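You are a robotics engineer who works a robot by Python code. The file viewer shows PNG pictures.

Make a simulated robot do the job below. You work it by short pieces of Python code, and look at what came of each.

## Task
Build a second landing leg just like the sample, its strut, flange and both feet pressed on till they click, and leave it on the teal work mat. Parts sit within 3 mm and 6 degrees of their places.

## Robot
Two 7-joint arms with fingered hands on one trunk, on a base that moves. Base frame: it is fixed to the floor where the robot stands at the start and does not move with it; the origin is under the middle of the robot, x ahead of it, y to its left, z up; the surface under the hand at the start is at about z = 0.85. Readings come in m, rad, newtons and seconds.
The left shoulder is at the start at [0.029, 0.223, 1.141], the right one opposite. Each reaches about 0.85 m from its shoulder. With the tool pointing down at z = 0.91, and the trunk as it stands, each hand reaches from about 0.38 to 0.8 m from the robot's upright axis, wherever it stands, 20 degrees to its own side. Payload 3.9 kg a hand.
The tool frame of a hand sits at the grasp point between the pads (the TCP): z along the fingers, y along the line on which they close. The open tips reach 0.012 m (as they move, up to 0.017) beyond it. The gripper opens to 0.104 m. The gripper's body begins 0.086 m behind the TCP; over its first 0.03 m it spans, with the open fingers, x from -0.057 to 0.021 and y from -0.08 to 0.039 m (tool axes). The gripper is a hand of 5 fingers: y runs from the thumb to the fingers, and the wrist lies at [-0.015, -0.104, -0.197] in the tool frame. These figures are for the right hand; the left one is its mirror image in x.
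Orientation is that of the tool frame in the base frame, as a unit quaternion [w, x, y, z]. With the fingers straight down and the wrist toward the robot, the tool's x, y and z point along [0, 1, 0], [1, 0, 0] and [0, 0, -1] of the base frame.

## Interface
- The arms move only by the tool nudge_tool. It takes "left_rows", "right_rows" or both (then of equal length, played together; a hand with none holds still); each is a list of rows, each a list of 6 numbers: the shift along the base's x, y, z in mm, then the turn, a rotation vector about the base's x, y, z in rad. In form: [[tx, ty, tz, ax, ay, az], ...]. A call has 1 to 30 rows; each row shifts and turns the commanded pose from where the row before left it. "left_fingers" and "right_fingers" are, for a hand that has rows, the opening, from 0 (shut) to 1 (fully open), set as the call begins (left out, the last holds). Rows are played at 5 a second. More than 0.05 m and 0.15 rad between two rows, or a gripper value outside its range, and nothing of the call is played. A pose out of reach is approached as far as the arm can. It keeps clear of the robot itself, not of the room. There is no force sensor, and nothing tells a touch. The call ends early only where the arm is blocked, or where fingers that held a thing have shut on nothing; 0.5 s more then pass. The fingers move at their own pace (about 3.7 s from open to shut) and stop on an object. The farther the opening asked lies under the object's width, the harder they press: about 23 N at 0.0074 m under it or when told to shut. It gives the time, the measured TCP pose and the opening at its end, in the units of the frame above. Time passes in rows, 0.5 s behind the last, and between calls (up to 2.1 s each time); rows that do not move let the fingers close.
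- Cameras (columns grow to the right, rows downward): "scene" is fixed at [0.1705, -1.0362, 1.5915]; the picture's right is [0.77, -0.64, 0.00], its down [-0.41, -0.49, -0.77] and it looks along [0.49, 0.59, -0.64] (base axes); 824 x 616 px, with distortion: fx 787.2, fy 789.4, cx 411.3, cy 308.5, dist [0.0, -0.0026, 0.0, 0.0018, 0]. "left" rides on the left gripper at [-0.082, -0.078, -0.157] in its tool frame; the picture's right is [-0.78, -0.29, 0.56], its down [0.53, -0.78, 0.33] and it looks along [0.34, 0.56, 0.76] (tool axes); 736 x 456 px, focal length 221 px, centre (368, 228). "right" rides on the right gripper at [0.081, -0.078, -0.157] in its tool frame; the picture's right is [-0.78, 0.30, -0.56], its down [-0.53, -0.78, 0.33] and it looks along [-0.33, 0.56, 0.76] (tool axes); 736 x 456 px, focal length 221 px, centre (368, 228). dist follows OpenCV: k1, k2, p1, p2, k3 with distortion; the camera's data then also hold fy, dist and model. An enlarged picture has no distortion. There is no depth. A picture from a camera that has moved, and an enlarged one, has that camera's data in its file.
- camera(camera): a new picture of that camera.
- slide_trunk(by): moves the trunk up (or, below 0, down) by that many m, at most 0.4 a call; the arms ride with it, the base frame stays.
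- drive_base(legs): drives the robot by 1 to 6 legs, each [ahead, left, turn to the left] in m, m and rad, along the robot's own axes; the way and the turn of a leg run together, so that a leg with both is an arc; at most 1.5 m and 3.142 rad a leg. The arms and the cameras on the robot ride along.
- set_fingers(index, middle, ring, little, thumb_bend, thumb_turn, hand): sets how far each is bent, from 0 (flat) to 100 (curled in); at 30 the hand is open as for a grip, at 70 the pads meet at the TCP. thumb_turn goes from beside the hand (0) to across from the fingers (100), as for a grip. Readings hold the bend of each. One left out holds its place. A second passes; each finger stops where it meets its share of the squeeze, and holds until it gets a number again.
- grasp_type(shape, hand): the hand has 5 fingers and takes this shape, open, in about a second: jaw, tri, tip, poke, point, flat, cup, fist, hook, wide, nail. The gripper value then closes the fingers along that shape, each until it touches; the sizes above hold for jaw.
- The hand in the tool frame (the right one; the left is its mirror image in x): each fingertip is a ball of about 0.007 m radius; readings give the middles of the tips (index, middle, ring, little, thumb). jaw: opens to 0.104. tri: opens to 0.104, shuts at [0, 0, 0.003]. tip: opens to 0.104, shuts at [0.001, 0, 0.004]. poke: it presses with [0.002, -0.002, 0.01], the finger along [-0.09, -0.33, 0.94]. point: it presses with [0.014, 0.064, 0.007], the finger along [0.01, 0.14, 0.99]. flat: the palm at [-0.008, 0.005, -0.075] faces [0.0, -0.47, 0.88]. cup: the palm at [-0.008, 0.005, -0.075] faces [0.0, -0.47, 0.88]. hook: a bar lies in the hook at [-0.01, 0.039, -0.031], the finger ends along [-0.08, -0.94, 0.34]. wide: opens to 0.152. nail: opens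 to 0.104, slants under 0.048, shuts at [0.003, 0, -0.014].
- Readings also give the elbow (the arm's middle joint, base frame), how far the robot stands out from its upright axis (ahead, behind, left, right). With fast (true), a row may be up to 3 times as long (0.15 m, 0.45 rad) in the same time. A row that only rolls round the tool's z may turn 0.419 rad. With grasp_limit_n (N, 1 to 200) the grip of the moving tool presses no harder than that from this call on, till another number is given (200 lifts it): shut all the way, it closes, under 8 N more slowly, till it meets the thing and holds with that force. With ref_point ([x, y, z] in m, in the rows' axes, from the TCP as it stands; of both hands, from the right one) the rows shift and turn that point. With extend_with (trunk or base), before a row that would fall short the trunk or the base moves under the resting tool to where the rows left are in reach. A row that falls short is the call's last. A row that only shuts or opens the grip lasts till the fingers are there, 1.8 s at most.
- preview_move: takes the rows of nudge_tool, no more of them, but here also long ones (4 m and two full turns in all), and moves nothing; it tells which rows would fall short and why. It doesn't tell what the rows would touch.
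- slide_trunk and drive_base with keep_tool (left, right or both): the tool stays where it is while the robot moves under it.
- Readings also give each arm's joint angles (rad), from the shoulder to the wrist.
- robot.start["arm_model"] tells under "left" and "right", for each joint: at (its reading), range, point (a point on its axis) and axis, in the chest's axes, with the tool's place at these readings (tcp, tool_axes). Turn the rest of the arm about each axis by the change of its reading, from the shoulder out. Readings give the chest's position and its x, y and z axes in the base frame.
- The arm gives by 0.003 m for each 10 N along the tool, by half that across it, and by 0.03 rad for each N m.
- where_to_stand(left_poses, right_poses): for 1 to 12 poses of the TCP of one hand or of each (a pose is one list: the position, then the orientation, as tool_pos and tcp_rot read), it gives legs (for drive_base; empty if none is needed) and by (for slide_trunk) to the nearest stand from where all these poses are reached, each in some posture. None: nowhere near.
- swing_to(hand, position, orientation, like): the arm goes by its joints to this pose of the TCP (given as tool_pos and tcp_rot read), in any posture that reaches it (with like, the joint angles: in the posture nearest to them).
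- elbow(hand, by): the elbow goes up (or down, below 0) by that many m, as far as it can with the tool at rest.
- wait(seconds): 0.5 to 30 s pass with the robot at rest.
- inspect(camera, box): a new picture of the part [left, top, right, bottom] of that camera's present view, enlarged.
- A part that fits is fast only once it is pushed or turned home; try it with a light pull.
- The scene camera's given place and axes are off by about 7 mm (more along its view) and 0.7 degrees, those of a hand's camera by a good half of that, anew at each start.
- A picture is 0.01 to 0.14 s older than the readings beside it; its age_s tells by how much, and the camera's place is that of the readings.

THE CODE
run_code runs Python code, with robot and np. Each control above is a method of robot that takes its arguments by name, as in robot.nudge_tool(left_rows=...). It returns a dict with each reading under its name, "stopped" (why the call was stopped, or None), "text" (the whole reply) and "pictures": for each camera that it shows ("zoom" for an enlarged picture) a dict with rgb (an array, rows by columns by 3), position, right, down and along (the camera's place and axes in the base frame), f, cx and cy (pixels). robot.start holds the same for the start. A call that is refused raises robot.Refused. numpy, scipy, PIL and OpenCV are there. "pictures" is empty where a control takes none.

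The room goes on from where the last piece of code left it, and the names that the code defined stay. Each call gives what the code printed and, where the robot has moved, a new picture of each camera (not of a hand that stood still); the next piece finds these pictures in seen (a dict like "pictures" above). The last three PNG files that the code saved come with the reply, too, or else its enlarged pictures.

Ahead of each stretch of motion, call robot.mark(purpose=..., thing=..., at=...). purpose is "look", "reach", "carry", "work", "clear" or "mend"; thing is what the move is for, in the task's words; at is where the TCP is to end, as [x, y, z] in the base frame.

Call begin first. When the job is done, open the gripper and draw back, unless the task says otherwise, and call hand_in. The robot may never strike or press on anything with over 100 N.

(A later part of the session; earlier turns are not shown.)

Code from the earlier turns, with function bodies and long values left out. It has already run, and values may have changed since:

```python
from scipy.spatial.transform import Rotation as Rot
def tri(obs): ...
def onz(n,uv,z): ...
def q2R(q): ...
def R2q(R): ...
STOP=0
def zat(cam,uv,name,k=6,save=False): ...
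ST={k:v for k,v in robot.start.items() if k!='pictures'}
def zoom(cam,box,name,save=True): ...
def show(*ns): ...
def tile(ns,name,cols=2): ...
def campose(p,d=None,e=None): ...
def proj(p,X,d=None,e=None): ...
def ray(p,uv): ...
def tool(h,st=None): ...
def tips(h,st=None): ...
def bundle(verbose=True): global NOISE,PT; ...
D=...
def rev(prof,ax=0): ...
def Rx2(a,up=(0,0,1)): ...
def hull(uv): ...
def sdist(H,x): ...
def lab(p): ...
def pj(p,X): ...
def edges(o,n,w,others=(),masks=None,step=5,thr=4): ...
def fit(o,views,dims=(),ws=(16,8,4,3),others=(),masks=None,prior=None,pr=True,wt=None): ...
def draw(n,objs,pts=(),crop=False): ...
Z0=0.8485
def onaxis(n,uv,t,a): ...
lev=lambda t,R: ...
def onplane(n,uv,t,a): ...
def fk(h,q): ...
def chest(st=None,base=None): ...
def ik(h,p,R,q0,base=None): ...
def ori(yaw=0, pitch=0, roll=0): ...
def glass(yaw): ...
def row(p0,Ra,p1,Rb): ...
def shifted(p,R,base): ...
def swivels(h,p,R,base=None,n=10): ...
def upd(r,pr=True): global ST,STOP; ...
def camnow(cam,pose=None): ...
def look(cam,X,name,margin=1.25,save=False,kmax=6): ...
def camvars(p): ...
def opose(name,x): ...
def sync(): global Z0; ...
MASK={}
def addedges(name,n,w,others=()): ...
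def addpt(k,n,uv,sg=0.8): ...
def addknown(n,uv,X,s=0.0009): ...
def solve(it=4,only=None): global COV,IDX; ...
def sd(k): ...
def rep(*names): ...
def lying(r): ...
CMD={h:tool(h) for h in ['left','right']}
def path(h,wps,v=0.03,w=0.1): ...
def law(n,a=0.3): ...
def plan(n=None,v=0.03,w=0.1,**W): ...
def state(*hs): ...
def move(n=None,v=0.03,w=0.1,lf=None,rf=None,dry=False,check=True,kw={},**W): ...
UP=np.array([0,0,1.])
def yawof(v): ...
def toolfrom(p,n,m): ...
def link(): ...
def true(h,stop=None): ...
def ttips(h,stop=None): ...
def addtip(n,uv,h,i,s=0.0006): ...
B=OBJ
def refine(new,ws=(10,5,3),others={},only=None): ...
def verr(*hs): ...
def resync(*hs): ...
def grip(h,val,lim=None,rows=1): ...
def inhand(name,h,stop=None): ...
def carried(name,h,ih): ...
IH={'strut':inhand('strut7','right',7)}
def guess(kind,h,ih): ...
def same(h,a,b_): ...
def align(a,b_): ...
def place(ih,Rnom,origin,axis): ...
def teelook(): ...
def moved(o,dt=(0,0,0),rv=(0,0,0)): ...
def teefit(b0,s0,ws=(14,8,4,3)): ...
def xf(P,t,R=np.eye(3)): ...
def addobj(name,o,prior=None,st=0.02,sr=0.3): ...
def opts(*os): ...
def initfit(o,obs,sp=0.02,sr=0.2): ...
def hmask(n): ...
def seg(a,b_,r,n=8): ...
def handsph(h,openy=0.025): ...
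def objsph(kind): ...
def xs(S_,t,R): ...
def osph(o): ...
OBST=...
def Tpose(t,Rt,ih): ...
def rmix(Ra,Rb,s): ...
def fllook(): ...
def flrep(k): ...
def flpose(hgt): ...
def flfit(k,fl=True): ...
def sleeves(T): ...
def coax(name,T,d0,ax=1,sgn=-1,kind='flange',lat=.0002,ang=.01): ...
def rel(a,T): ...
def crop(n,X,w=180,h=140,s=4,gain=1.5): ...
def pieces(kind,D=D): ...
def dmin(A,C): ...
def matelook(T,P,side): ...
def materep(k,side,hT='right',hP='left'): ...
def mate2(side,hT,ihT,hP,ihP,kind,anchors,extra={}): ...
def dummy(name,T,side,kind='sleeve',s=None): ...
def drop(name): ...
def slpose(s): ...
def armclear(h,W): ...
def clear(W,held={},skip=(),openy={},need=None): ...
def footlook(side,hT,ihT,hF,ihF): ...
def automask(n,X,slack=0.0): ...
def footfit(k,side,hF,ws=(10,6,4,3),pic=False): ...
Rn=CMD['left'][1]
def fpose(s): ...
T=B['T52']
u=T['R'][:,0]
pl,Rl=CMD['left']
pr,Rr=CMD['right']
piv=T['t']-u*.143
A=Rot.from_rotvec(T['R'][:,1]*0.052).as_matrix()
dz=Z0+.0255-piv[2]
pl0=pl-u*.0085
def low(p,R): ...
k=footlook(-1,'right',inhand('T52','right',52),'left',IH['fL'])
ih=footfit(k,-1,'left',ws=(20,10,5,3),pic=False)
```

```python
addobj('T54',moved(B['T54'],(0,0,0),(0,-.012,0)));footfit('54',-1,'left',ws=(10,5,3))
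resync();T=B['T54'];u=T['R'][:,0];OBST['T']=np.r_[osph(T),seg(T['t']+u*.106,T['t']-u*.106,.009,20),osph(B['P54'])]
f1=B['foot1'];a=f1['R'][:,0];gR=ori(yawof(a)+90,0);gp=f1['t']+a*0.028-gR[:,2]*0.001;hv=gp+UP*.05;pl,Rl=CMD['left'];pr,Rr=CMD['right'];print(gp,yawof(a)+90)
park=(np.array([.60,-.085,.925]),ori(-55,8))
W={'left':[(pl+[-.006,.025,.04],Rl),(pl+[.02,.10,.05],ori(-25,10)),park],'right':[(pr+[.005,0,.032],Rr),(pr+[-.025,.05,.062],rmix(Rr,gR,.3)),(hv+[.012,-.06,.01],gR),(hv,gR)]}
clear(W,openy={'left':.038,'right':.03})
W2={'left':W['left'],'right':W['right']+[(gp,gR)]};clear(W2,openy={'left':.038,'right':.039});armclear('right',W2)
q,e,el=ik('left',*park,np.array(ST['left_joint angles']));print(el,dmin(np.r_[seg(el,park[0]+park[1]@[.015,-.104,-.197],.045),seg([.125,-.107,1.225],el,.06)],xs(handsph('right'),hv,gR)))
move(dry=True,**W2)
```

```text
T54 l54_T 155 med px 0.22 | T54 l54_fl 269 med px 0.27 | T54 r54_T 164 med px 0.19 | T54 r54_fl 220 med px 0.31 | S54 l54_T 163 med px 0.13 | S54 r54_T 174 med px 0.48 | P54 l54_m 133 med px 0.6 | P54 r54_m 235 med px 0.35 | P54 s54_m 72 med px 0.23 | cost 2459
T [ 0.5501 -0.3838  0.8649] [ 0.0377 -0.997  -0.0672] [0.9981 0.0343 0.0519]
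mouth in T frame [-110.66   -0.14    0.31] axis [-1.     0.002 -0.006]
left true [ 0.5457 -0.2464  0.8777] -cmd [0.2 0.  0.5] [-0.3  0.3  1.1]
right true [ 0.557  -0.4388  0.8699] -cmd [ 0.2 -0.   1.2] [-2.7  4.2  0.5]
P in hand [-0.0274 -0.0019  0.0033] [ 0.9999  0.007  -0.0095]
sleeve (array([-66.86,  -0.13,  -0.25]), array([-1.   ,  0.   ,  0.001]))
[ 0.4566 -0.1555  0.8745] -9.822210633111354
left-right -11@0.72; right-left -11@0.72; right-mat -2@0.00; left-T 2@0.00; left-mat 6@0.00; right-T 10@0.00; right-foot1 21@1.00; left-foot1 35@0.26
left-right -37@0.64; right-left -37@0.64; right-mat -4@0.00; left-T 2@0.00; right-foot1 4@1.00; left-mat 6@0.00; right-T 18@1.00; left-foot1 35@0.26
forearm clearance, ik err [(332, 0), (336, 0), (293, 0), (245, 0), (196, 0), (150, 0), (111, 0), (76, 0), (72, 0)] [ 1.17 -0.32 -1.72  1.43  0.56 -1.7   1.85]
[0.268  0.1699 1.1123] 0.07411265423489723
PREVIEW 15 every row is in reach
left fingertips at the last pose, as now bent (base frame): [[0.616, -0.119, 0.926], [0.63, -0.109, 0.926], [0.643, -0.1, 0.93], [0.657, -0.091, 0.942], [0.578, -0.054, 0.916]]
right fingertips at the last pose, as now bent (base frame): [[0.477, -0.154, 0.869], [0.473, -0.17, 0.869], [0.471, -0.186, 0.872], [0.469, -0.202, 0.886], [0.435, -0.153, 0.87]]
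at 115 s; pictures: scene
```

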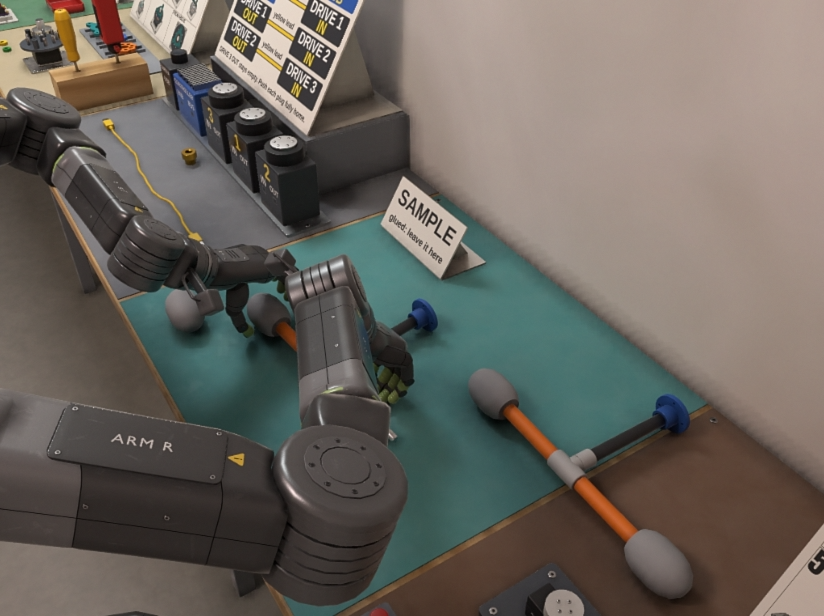

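```python
park=(np.array([.625,-.125,.925]),ori(-72,4));mid=(pr+[-.008,0.008,.05],rmix(Rr,gR,.2))
WA={'left':[(pl+[-.008,.02,.042],Rl),(pl+[.03,.08,.054],ori(-25,10)),park],'right':[(pr+[.005,0,.03],Rr),mid]}
WB={'right':[(hv+[.012,-.11,.012],rmix(Rr,gR,.8)),(hv,gR)]}
clear(WA,openy={'left':.038,'right':.02})
sv=dict(CMD);CMD.update(left=park,right=mid)
try: clear({'right':WB['right']+[(gp,gR)]},openy={'left':.024,'right':.039},skip=['foot1'],need=.012)
finally: CMD.update(sv)
```

```text
right-mat -0@0.00; right-T 0@0.00; left-T 2@0.00; left-mat 6@0.00; left-right 39@0.04; right-left 39@0.04; left-foot1 40@0.20
right-mat 12@1.00; right-T 18@1.00
at 115 s; pictures: none, as the robot has not moved
```

```python
robot.mark(purpose='clear',thing='left foot and right sleeve',at=list(park[0]))
move(**WA)
robot.mark(purpose='reach',thing='right foot',at=list(gp))
move(rf=0.62,**WB);k=str(STOP)
look('right',opts(f1),'r'+k+'_f',1.4);look('left',opts(f1),'l'+k+'_f',1.4);look('left',opts(B['P54']),'l'+k+'_p',1.3);look('left',opts(T)[128:],'l'+k+'_T',1.2);link()
for n in ['r%s_f','l%s_p','l%s_T']: MASK[n%k]=hmask(n%k)
solve(2);tile([draw(n%k,[f1,T,B['P54']]) for n in ['r%s_f','l%s_T']],'t1');print(k)
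```

```text
left p [ 0.6254 -0.1246  0.9236] err mm [ 0.4  0.4 -1.4] rot mrad [-9. -0.  3.] w 0.0606 bend [46.0, 47.0, 47.0, 47.0, 47.0, 100.0] elb [0.3435, 0.1353, 1.1822] q [1.379, 0.984, -1.614, 1.449, 2.079, -0.841, -0.974]
right p [ 0.5487 -0.4308  0.92  ] err mm [-0.3  0.   0.1] rot mrad [ 0. -1.  3.] w 0.0246 bend [60.0, 60.0, 60.0, 61.0, 60.0, 100.0] elb [0.3383, -0.7378, 1.1418] q [1.293, 0.574, -1.51, 1.834, 0.901, -1.267, 1.203]
right p [ 0.4575 -0.1557  0.9228] err mm [ 0.9 -0.2 -1.7] rot mrad [-0. -6.  3.] w 0.0649 bend [45.0, 45.0, 45.0, 45.0, 46.0, 100.0] elb [0.3811, -0.4542, 1.1227] q [1.248, -0.319, -1.644, 1.503, 0.627, -1.78, 1.833]
56
at 122 s; pictures: scene, right, left, t1.png
```

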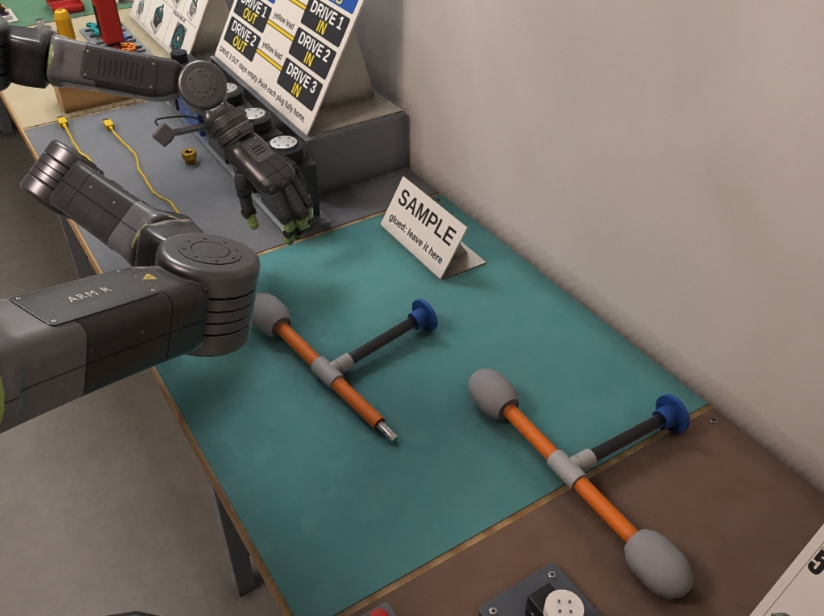

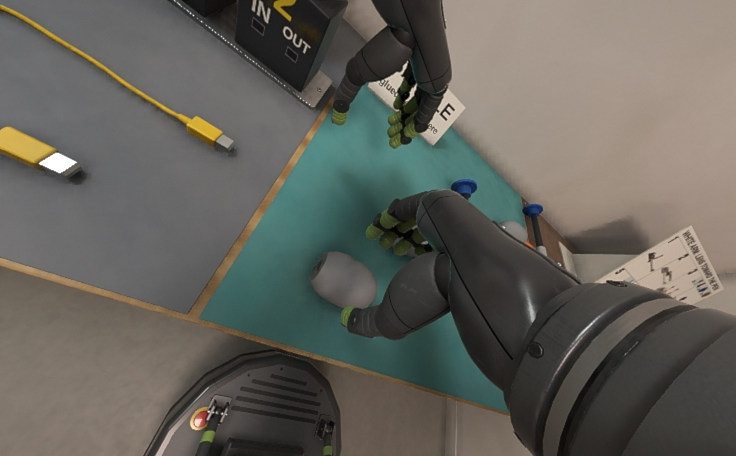

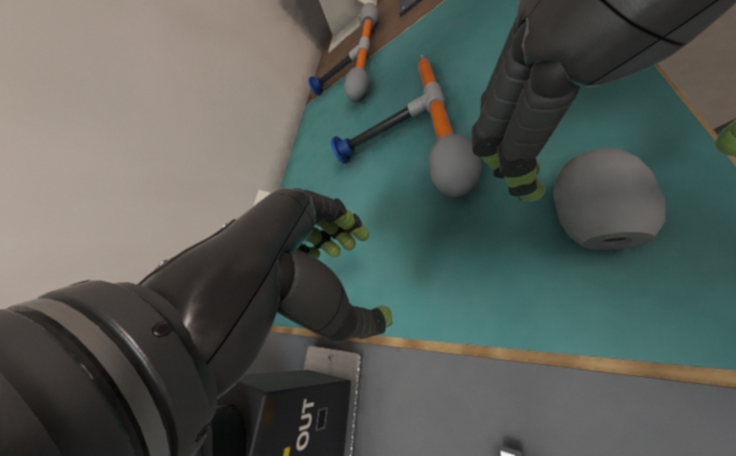

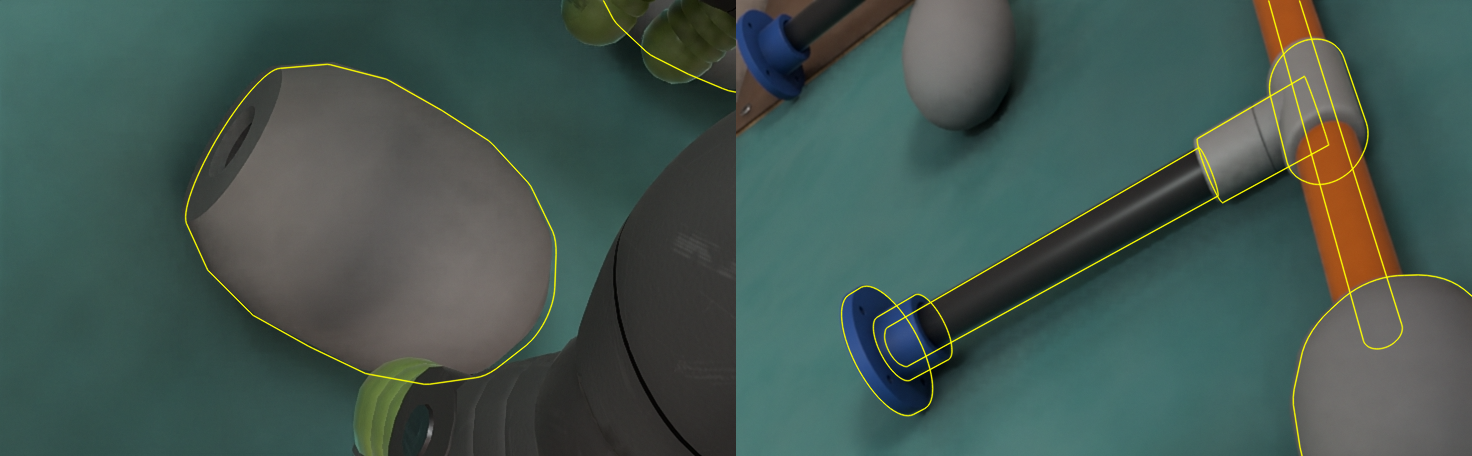

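```python
look('scene',opts(T),'s56_T',1.15);coax('SR54','T54',.068,ax=0,sgn=1,kind='sleeve',lat=.0008,ang=.01)
refine({'foot1':['r56_f','l56_f'],'T54':['l56_T','s56_T'],'SR54':['s56_T','l56_T']},ws=(10,5,3),others={'T54':['S54','SR54','P54'],'SR54':[dummy('dT','T54',1,'sleeve',s=-.018)]});print(rel('SR54','T54'));verr();resync()
f1=B['foot1'];gp=f1['t']+f1['R'][:,0]*0.028-gR[:,2]*0.0005+gR[:,1]*.0005
robot.mark(purpose='reach',thing='right foot',at=list(gp))
move(right=[(gp,gR)],n=6);grip('right',0.0);k=str(STOP)
look('right',opts(f1),'r'+k+'_f',1.4);look('left',opts(f1),'l'+k+'_f',1.4);link();solve(2);same('left',56,int(k))
MASK['r'+k+'_f']=hmask('r'+k+'_f');MASK['l'+k+'_f']=automask('l'+k+'_f',f1['t']+f1['R'][:,0]*.03,.012)
addobj('F'+k,f1);refine({'F'+k:['r'+k+'_f','l'+k+'_f']},ws=(12,6,3));IH['fR']=inhand('F'+k,'right');print(IH['fR'][0],IH['fR'][1][:,0]);resync();OBST.pop('foot1')
T=B['T54'];u=T['R'][:,0];sx=u*[1,1,0]/np.linalg.norm(u[:2]);fw=np.cross(UP,sx);YW=yawof(fw);piv=T['t']-u*.047;pv1=np.r_[piv[:2],Z0+.030]
pr1,Rr1=place(IH['fR'],ori(YW,-13),pv1+sx*(.047+.141+.016),sx);pr,Rr=CMD['right']
WA={'right':[(pr+[0,-.012,.022],Rr),(pr+[.0,-.2,.045],rmix(Rr,Rr1,.4)),(pr1+[-.05,.0,.025],rmix(Rr,Rr1,.9)),(pr1,Rr1)]}
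clear(WA,{'right':('foot',IH['fR'])},openy={'left':.038,'right':.03});move(dry=True,**WA)
ihs=(np.array([0,-.001,.0012]),Rx2([1,-.10,-.02]));gL=place(ihs,ori(YW,8),piv,-u);pl,Rl=CMD['left'];print(gL[0])
WB={'left':[(pl+[-.045,-.07,.008],ori(-25,8)),(gL[0]+[-.004,.006,.055],gL[1]),(gL[0]+[-.003,0,.03],gL[1])]}
sv=dict(CMD);CMD.update(right=(pr1,Rr1));OBST['Tb']=osph(B['P54'])
try: clear({'left':WB['left']+[gL]},{'right':('foot',IH['fR'])},openy={'left':.023,'right':.03})
finally: CMD.update(sv)
```

```text
foot1 r56_f 164 med px 0.51 | foot1 l56_f 215 med px 0.47 | T54 l56_T 242 med px 0.39 | T54 s56_T 245 med px 0.33 | SR54 s56_T 97 med px 0.29 | SR54 l56_T 21 med px 0.24 | cost 2537
(array([65.17,  0.05, -0.37]), array([1.  , 0.01, 0.  ]))
left true [ 0.6253 -0.1247  0.9237] -cmd [ 0.3  0.3 -1.3] [-7.7  2.2  1.4]
right true [ 0.4568 -0.1564  0.9224] -cmd [ 0.2 -0.9 -2.1] [-2.1 -4.7  3.1]
right p [ 0.4567 -0.1555  0.8734] err mm [-0.4 -0.1 -0.6] rot mrad [ 2.  4. -6.] w 0.0649 bend [45.0, 45.0, 45.0, 45.0, 46.0, 100.0] elb [0.3617, -0.4562, 1.0749] q [1.08, -0.311, -1.641, 1.433, 0.459, -1.744, 1.775]
right p [ 0.4568 -0.1555  0.8736] err mm [-0.3 -0.1 -0.4] rot mrad [ 3.  3. -6.] w 0.0381 bend [54.0, 55.0, 57.0, 60.0, 55.0, 100.0] elb [0.3617, -0.4562, 1.0749] q [1.08, -0.311, -1.641, 1.433, 0.459, -1.744, 1.777]
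[[0.006, 0.027, 0.0043], [-0.011, 0.0263, 0.0039], [-0.0285, 0.0236, 0.0001], [-0.0433, 0.0226, -0.0118], [0.0018, -0.0291, 0.0027]]
F58 r58_f 120 med px 0.54 | F58 l58_f 96 med px 0.34 | cost 2566
[ 0.0288  0.0009 -0.0016] [-0.9976 -0.0649  0.022 ]
right_load-mat -0@0.00; right-mat 9@1.00; right_load-T 17@1.00; right-T 25@0.00
PREVIEW 18 every row is in reach
right fingertips at the last pose, as now bent (base frame): [[0.582, -0.56, 0.87], [0.584, -0.577, 0.87], [0.584, -0.594, 0.874], [0.587, -0.609, 0.886], [0.528, -0.57, 0.883]]
[ 0.5489 -0.337   0.8698]
left-T 4@1.00; left-mat 5@1.00; left-Tb 15@0.64; left-right 35@0.92
at 126 s; pictures: scene, right, 440_zoom.png, 444_zoom.png, 445_zoom.png
```

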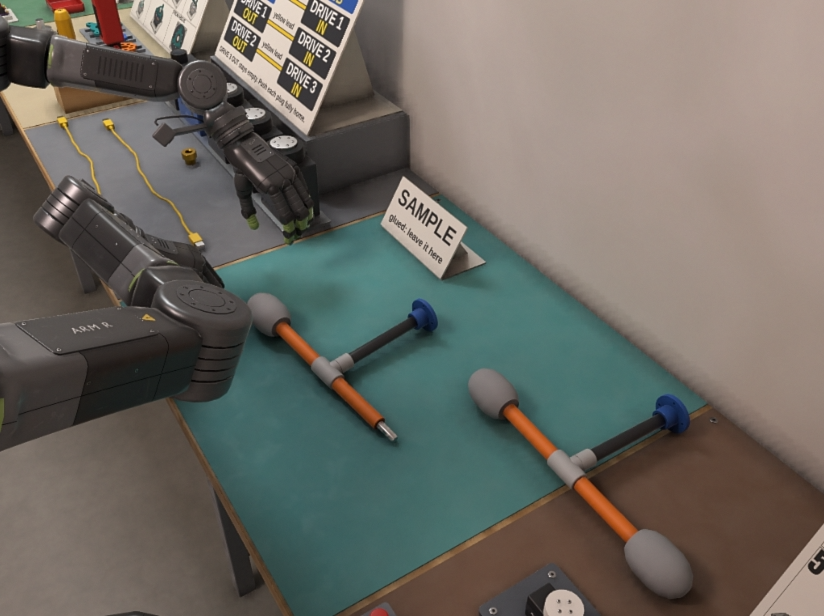

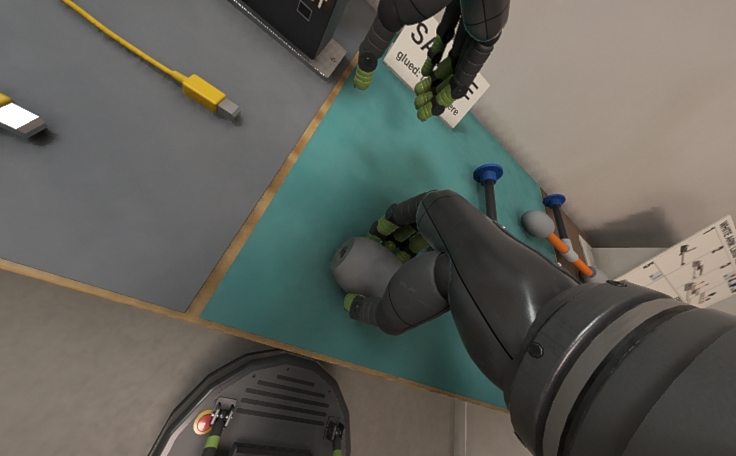

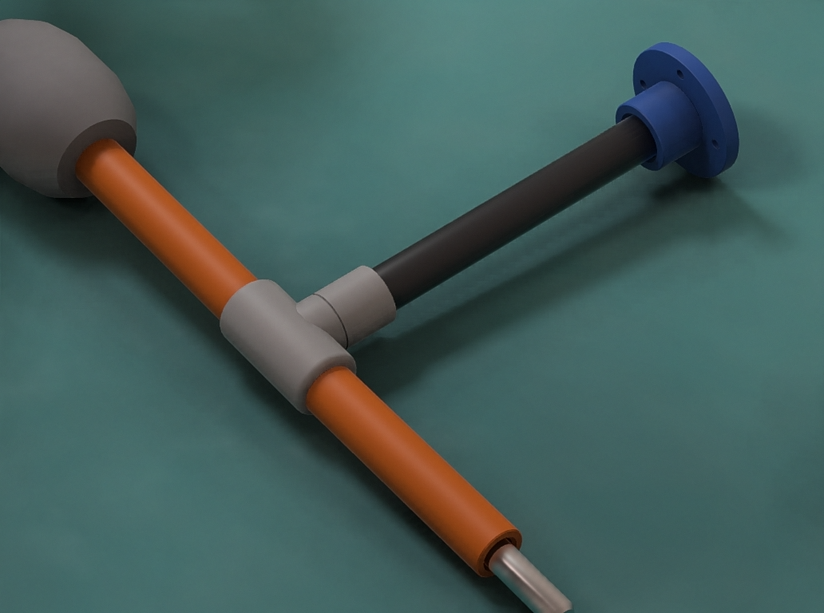

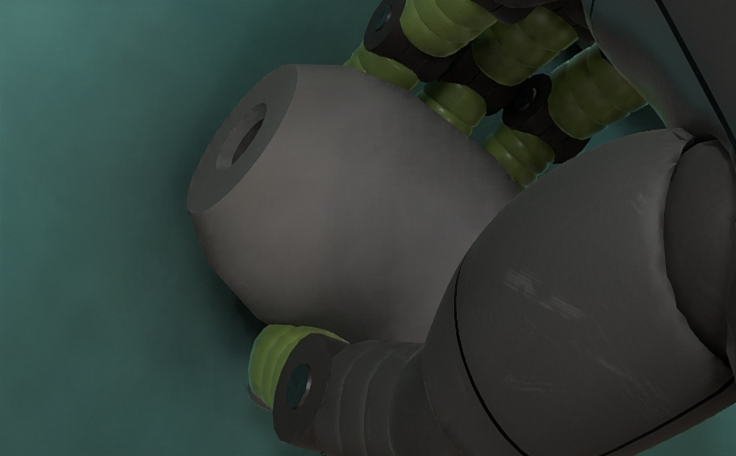

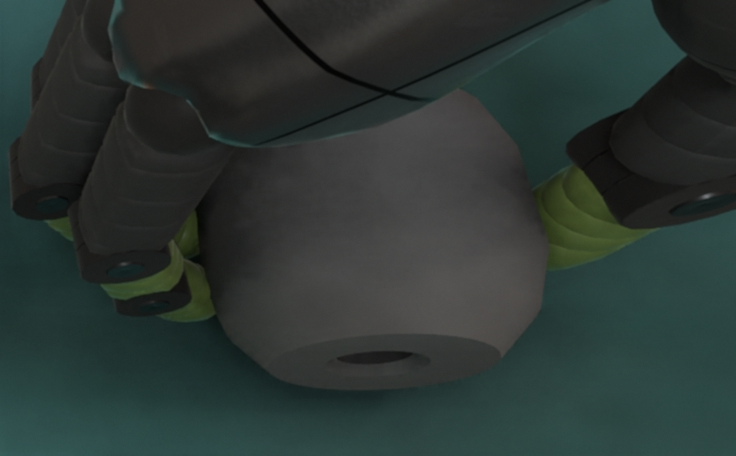

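```python
import inspect as _i
state()
print(WA, WB, gL, piv, pv1, u, sx, fw, YW)
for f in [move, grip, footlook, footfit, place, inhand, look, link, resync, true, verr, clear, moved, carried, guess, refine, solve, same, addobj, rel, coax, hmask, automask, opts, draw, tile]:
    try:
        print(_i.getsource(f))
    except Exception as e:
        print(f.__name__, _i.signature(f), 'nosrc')
```

```text
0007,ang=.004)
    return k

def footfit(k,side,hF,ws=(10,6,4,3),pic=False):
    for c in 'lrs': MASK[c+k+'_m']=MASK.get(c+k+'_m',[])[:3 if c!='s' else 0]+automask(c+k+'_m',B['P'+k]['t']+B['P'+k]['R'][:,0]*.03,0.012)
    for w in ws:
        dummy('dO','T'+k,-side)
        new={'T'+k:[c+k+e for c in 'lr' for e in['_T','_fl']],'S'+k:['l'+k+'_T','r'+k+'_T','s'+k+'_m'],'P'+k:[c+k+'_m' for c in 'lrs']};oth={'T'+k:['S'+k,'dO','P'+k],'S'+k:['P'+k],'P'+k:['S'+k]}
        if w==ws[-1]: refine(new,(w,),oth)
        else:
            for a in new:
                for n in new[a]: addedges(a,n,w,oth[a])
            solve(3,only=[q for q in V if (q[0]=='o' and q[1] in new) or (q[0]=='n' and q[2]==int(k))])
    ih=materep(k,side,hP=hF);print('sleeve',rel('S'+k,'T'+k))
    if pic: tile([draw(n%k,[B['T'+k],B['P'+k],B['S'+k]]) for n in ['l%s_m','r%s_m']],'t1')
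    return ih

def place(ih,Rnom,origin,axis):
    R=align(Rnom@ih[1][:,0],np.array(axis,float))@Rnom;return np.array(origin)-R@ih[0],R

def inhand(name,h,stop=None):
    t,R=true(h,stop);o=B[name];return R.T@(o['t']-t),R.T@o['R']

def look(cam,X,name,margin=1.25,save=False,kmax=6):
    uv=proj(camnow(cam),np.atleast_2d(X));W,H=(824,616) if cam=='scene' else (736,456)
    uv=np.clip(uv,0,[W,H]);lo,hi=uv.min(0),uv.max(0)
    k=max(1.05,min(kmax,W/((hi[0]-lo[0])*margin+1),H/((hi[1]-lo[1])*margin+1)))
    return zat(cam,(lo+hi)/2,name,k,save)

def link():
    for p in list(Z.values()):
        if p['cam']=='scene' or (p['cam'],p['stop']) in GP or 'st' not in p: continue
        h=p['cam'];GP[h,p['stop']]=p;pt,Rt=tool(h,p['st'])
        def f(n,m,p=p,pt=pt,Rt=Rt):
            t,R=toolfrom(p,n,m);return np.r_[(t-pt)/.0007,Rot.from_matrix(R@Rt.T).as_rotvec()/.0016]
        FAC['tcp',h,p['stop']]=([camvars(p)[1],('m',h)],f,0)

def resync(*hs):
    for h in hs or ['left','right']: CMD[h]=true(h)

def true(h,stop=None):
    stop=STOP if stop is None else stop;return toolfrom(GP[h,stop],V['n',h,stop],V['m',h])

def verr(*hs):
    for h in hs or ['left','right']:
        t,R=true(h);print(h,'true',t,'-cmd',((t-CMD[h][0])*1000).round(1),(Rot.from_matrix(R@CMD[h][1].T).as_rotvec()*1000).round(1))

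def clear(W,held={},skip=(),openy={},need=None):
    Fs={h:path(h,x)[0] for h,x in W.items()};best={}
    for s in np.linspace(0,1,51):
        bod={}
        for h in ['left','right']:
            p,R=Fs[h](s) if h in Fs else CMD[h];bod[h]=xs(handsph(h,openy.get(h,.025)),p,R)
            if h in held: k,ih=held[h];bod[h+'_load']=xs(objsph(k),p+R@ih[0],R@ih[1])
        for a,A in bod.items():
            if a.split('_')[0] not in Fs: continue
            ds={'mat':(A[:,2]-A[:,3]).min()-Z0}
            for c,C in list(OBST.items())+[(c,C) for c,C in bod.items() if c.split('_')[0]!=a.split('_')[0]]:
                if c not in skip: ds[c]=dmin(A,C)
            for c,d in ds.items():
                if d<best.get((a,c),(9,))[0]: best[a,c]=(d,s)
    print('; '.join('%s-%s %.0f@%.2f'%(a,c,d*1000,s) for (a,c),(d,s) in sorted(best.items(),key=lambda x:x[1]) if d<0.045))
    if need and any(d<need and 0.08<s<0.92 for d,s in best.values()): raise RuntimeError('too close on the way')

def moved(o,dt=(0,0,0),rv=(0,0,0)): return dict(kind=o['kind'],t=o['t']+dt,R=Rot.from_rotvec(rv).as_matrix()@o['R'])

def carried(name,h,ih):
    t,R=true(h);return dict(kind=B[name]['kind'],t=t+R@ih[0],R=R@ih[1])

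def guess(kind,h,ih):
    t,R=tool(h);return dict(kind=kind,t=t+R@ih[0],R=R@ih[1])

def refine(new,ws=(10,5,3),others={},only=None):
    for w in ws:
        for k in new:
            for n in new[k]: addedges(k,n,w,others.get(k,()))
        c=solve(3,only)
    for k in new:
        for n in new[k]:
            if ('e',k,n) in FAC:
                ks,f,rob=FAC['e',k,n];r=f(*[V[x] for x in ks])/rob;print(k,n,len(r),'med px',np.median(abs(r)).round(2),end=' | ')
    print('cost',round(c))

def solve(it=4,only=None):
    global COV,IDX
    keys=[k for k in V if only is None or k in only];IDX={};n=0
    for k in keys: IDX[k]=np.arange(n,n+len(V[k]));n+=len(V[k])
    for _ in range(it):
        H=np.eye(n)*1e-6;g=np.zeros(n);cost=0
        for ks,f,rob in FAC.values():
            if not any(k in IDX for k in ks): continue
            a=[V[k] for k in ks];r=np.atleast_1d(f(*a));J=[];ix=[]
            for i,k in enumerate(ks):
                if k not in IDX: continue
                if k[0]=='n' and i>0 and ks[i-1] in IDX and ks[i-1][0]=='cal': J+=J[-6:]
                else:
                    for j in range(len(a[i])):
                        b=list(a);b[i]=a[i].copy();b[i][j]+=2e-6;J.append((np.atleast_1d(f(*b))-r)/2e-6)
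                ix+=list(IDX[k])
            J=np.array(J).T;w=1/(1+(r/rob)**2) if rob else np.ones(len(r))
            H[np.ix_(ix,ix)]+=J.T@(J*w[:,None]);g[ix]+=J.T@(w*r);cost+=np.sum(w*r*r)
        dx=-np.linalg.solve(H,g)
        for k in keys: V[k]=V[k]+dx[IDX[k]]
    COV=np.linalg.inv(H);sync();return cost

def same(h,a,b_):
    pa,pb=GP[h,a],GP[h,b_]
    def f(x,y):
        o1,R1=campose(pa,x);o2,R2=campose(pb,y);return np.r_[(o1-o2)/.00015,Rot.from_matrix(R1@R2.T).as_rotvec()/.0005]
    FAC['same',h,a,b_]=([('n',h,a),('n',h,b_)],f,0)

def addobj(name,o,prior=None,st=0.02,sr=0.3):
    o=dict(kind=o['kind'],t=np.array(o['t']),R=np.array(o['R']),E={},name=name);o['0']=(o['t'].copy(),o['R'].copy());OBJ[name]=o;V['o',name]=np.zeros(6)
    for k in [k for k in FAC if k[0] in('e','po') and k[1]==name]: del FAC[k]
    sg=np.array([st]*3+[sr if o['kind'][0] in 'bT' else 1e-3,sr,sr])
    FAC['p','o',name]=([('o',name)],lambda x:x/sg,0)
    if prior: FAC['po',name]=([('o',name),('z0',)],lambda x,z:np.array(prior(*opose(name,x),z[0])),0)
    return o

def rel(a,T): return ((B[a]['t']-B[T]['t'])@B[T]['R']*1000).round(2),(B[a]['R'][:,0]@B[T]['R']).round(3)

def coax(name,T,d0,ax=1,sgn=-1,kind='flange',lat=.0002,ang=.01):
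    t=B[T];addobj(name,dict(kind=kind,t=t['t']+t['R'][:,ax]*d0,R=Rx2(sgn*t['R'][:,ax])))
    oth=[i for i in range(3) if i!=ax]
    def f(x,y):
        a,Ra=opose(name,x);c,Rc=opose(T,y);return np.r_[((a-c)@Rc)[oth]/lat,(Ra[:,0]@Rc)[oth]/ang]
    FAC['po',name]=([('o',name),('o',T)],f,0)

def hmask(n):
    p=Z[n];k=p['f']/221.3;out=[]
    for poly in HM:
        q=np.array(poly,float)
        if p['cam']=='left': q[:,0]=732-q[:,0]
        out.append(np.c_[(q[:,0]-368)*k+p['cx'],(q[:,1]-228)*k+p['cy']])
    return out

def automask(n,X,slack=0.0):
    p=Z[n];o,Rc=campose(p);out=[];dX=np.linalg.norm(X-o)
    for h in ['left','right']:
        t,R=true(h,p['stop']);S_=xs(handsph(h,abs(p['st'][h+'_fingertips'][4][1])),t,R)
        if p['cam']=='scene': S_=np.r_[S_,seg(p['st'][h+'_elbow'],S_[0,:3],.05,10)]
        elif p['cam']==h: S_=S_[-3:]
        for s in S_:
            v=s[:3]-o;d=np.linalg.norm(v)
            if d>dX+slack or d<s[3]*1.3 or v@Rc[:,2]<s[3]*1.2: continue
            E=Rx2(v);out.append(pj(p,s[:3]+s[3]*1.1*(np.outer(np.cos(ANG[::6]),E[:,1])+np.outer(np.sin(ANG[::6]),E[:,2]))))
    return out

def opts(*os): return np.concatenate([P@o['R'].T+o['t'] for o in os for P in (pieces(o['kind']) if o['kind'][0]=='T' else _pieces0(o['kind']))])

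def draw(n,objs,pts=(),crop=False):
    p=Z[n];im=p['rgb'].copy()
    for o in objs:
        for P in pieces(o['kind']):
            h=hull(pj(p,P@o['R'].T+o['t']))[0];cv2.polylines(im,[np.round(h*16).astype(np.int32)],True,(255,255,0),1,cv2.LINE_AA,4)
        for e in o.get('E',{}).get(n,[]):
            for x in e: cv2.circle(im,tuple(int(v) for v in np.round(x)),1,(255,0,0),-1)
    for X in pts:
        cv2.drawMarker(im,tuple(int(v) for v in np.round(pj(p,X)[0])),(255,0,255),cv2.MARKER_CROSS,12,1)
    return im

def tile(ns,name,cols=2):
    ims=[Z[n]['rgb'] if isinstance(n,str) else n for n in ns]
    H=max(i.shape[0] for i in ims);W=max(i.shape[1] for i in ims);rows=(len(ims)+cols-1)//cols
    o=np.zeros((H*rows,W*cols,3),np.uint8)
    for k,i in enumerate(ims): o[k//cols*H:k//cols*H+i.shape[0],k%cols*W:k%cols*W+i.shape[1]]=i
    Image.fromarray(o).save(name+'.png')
at 126 s; pictures: none, as the robot has not moved
```

```python
state()
print(WA, WB, gL, piv, pv1, u, sx, fw, YW)
```

```text
left p [ 0.6259 -0.1246  0.9234] err mm [ 0.5  0.  -0.3] rot mrad [-1. -0. -0.] w 0.0606 bend [46.0, 47.0, 47.0, 47.0, 47.0, 100.0] elb [0.3411, 0.1337, 1.1884] q [1.407, 0.979, -1.655, 1.447, 2.098, -0.827, -0.977]
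right p [ 0.4568 -0.1555  0.8736] err mm [ 0.1 -0.1 -0.2] rot mrad [1. 0. 0.] w 0.0381 bend [54.0, 55.0, 57.0, 60.0, 55.0, 100.0] elb [0.3617, -0.4562, 1.0749] q [1.08, -0.311, -1.641, 1.433, 0.459, -1.744, 1.777]
{'right': [(array([ 0.4567, -0.1674,  0.8958]), array([[ 0.1763,  0.9843, -0.0024],
       [ 0.9843, -0.1763,  0.0019],
       [ 0.0014, -0.0027, -1.    ]])), (array([ 0.4567, -0.3554,  0.9188]), array([[ 0.0643,  0.9936, -0.0924],
       [ 0.9979, -0.0649, -0.0035],
       [-0.0095, -0.092 , -0.9957]])), (array([ 0.5074, -0.5695,  0.9036]), array([[-0.0773,  0.9763, -0.202 ],
       [ 0.997 ,  0.0739, -0.0243],
       [-0.0088, -0.2033, -0.9791]])), (array([ 0.5574, -0.5695,  0.8786]), array([[-0.1055,  0.969 , -0.2232],
       [ 0.9944,  0.1013, -0.0303],
       [-0.0068, -0.2252, -0.9743]]))]} {'left': [(array([ 0.5804, -0.1946,  0.9317]), array([[ 0.4226,  0.8975,  0.1261],
       [ 0.9063, -0.4185, -0.0588],
       [ 0.    ,  0.1392, -0.9903]])), (array([ 0.5449, -0.331 ,  0.9248]), array([[ 0.0641,  0.989 ,  0.133 ],
       [ 0.9961, -0.0714,  0.0511],
       [ 0.0601,  0.1292, -0.9898]])), (array([ 0.5459, -0.337 ,  0.8998]), array([[ 0.0641,  0.989 ,  0.133 ],
       [ 0.9961, -0.0714,  0.0511],
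       [ 0.0601,  0.1292, -0.9898]]))]} (array([ 0.5489, -0.337 ,  0.8698]), array([[ 0.0641,  0.989 ,  0.133 ],
       [ 0.9961, -0.0714,  0.0511],
       [ 0.0601,  0.1292, -0.9898]])) [ 0.548  -0.3368  0.8685] [ 0.548  -0.3368  0.8798] [ 0.0373 -0.9971 -0.0666] [ 0.0374 -0.9993 -0.    ] [ 0.9993  0.0374 -0.    ] 2.1430295706509663
at 126 s; pictures: none, as the robot has not moved
```

```python
robot.mark(purpose='carry',thing='second foot',at=[float(x) for x in WA['right'][-1][0]])
move(**WA)
robot.mark(purpose='reach',thing='landing leg (left sleeve)',at=[float(x) for x in gL[0]])
move(lf=0.30,**WB)
k=str(STOP);print(k)
T=B['T54']
for c in ['left','right','scene']:
    look(c,np.r_[opts(B['P54'],B['S54'],B['SR54']),[T['t']+u*.145]],c[0]+k+'_bar',1.15)
link();solve(2)
tile([draw(c+k+'_bar',[B['T54'],B['P54'],B['S54'],B['SR54']]) for c in 'lrs'],'t1');verr()
```

```text
right p [ 0.5584 -0.5695  0.8801] err mm [ 1.  -0.   1.5] rot mrad [ 3. -4.  0.] w 0.0376 bend [55.0, 55.0, 57.0, 60.0, 55.0, 100.0] elb [0.2799, -0.7959, 1.1399] q [1.194, 0.815, -1.445, 1.733, 0.979, -1.15, 0.798]
left p [ 0.5446 -0.3376  0.8997] err mm [-1.3 -0.6 -0.1] rot mrad [4. 4. 0.] w 0.0297 bend [58.0, 58.0, 58.0, 58.0, 59.0, 100.0] elb [0.4285, -0.026, 1.1324] q [1.279, 0.403, -1.705, 1.943, 0.447, -1.555, 1.646]
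60
left true [ 0.5446 -0.3377  0.8997] -cmd [-1.2 -0.8 -0.1] [4.7 5.  1.2]
right true [ 0.5582 -0.5703  0.8781] -cmd [ 0.8 -0.8 -0.5] [ 2.4 -4.1 -0.4]
at 134 s; pictures: scene, right, left, t1.png
```

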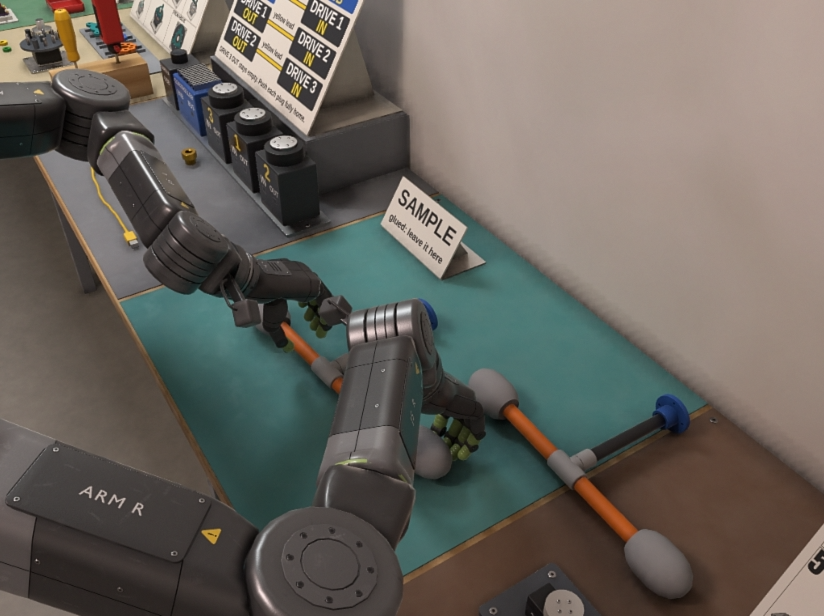

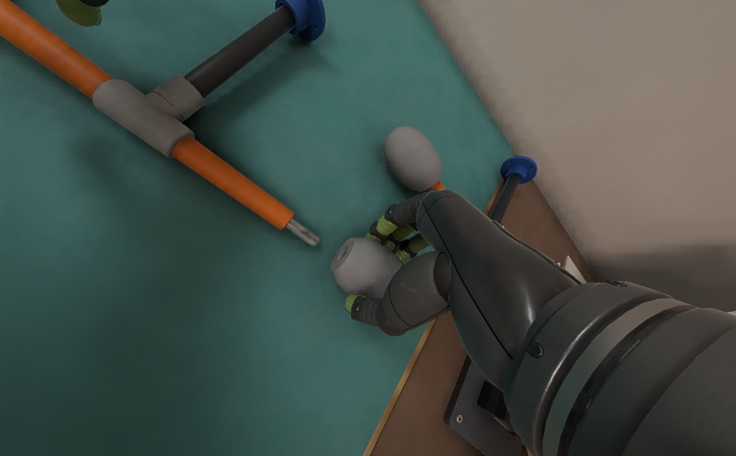

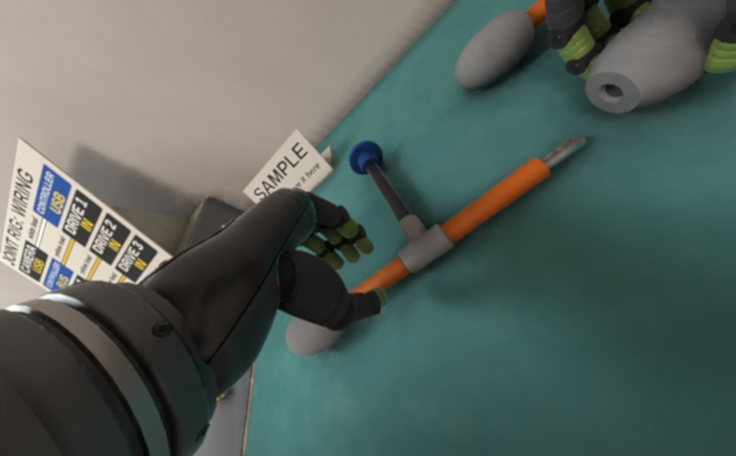

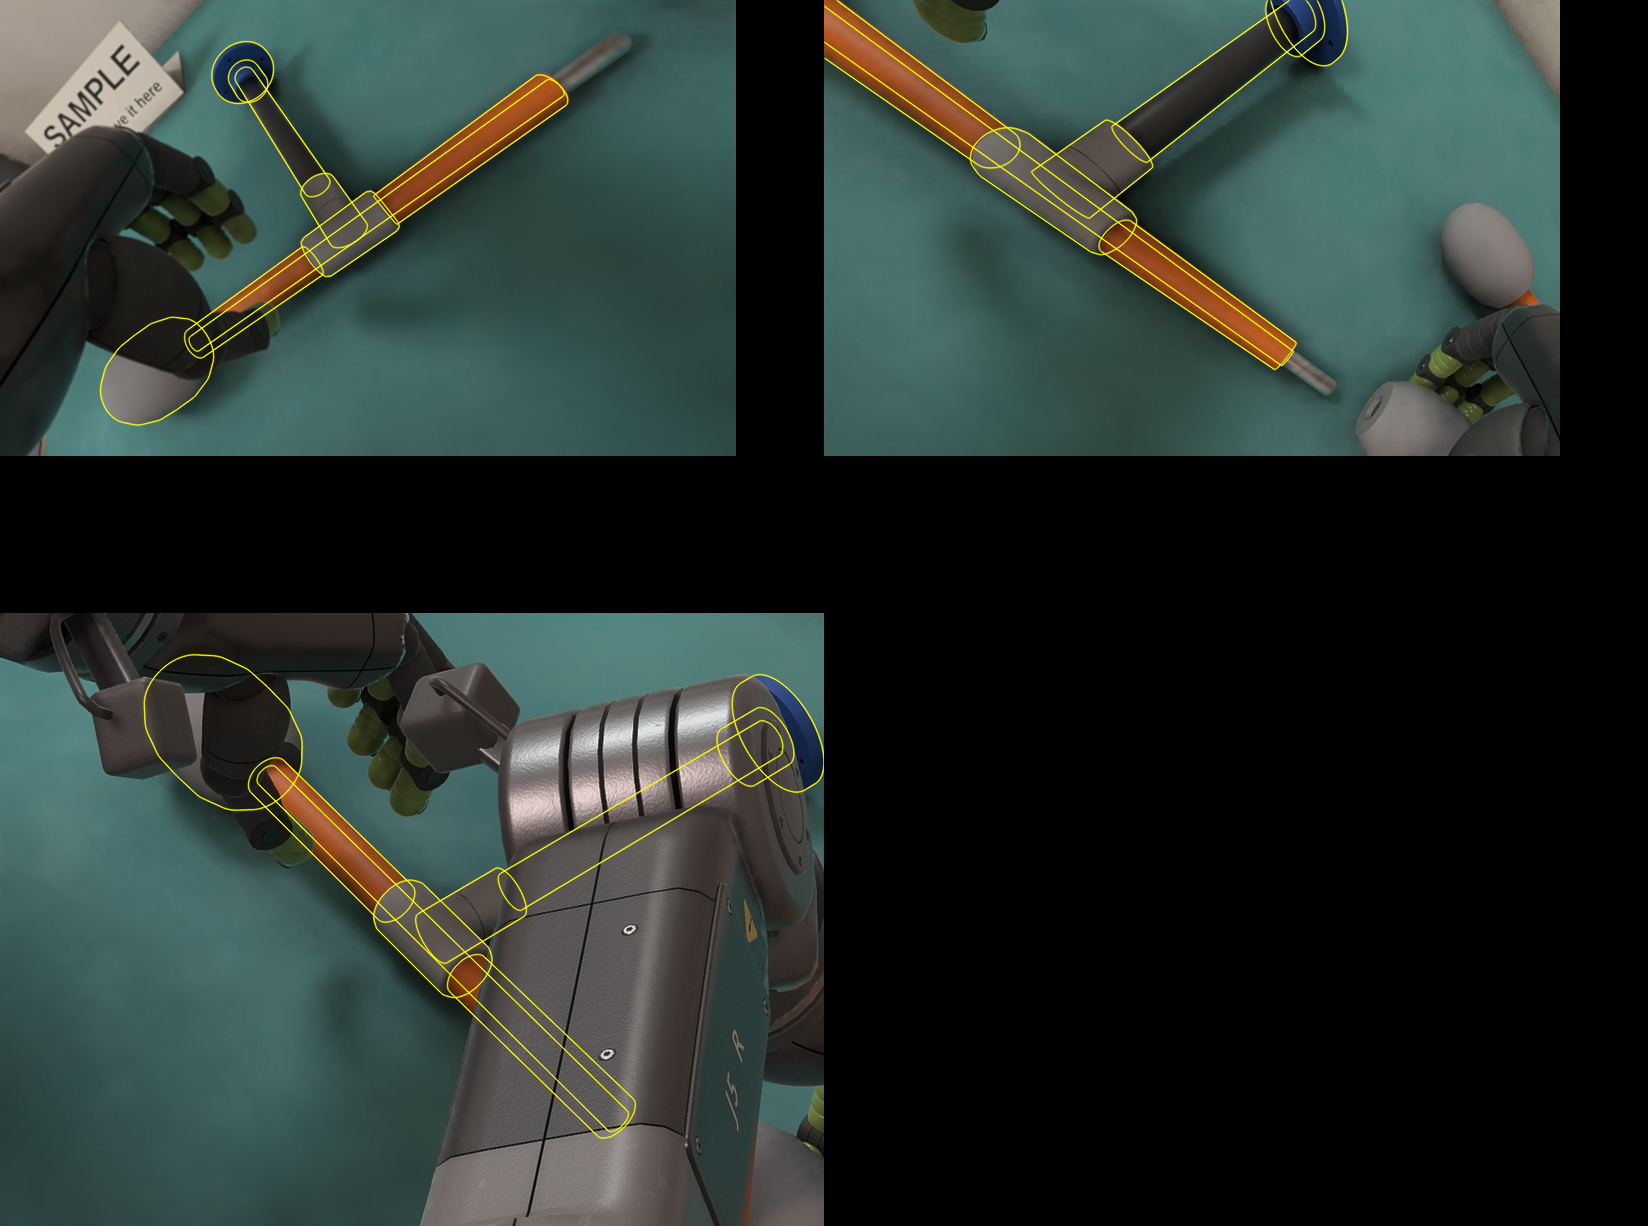

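```python
print(D)
robot.mark(purpose='reach',thing='landing leg (left sleeve)',at=[float(x) for x in gL[0]])
move(n=4,left=[(gL[0]+[0.0005,0,0],gL[1])])
grip('left',0.0)
k=str(STOP);print(k)
T=B['T54']
for c in ['left','right','scene']:
    look(c,np.r_[opts(B['S54'],B['SR54']),[T['t']+u*.145]],c[0]+k+'_bar',1.15)
for c in ['left','right']:
    look(c,xf(np.array([[.03,.17,0],[-.03,.17,0],[0,.17,.03],[0,.17,-.03],[0,.07,0]]),T['t'],T['R']),c[0]+k+'_fl',1.2)
link();solve(2)
tile([draw(c+k+'_bar',[B['T54'],B['P54'],B['S54'],B['SR54']]) for c in 'lr']+[draw(c+k+'_fl',[B['T54']]) for c in 'lr'],'t1');verr()
```

```text
{'rod_r': np.float64(0.004782577345466544), 'bar_h': 0.141, 'tee_r': np.float64(0.012010370862629894), 'tee_h': 0.0228, 'sock_r': np.float64(0.01055521835077291), 'sock_l': np.float64(0.03565718806566888), 'pin_l': 0.026, 'sl_r': np.float64(0.008936162484606037), 'sl_l': np.float64(0.08716346143399299), 'st_r': np.float64(0.007965435229866613), 'st_l': np.float64(0.12993938099498858), 'sp_r': 0.005, 'sp_l': 0.02, 'fl_R': np.float64(0.024891154784306018), 'fl_t': np.float64(0.00538620005585386), 'hub_r': np.float64(0.012963832461783382), 'fl_h': np.float64(0.023403524417349983), 'f_r0': np.float64(0.016344821720897587), 'f_r1': np.float64(0.021568584388642374), 'f_r2': np.float64(0.02472726741101739), 'f_r3': np.float64(0.02513285513807973), 'f_r4': np.float64(0.024866699926376763), 'f_r5': np.float64(0.022044784473439286), 'f_r6': np.float64(0.016994982072828485), 'f_r7': np.float64(0.00924281192964544), 'f_l': np.float64(0.06906586291012301), 'blk_h': 0.11}
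left p [ 0.5491 -0.3378  0.8698] err mm [-0.3 -0.8 -0. ] rot mrad [4. 4. 0.] w 0.0297 bend [58.0, 58.0, 58.0, 58.0, 59.0, 100.0] elb [0.4274, -0.0284, 1.1176] q [1.246, 0.393, -1.749, 1.881, 0.4, -1.494, 1.667]
left p [ 0.5488 -0.3379  0.8699] err mm [-0.6 -0.9  0.1] rot mrad [ 5.  6. -2.] w 0.0121 bend [65.0, 67.0, 69.0, 69.0, 65.0, 100.0] elb [0.4262, -0.026, 1.117] q [1.244, 0.393, -1.751, 1.883, 0.398, -1.496, 1.667]
[[-0.0046, 0.0138, 0.0036], [0.011, 0.0117, 0.0031], [0.0269, 0.0087, -0.0002], [0.0421, 0.0098, -0.0123], [-0.0018, -0.0112, 0.0022]]
62
left true [ 0.5492 -0.3375  0.8695] -cmd [-0.2 -0.5 -0.4] [ 5.6  5.3 -0.9]
right true [ 0.5582 -0.5701  0.8781] -cmd [ 0.8 -0.7 -0.5] [ 2.4 -4.1 -0.3]
at 137 s; pictures: scene, left, t1.png
```

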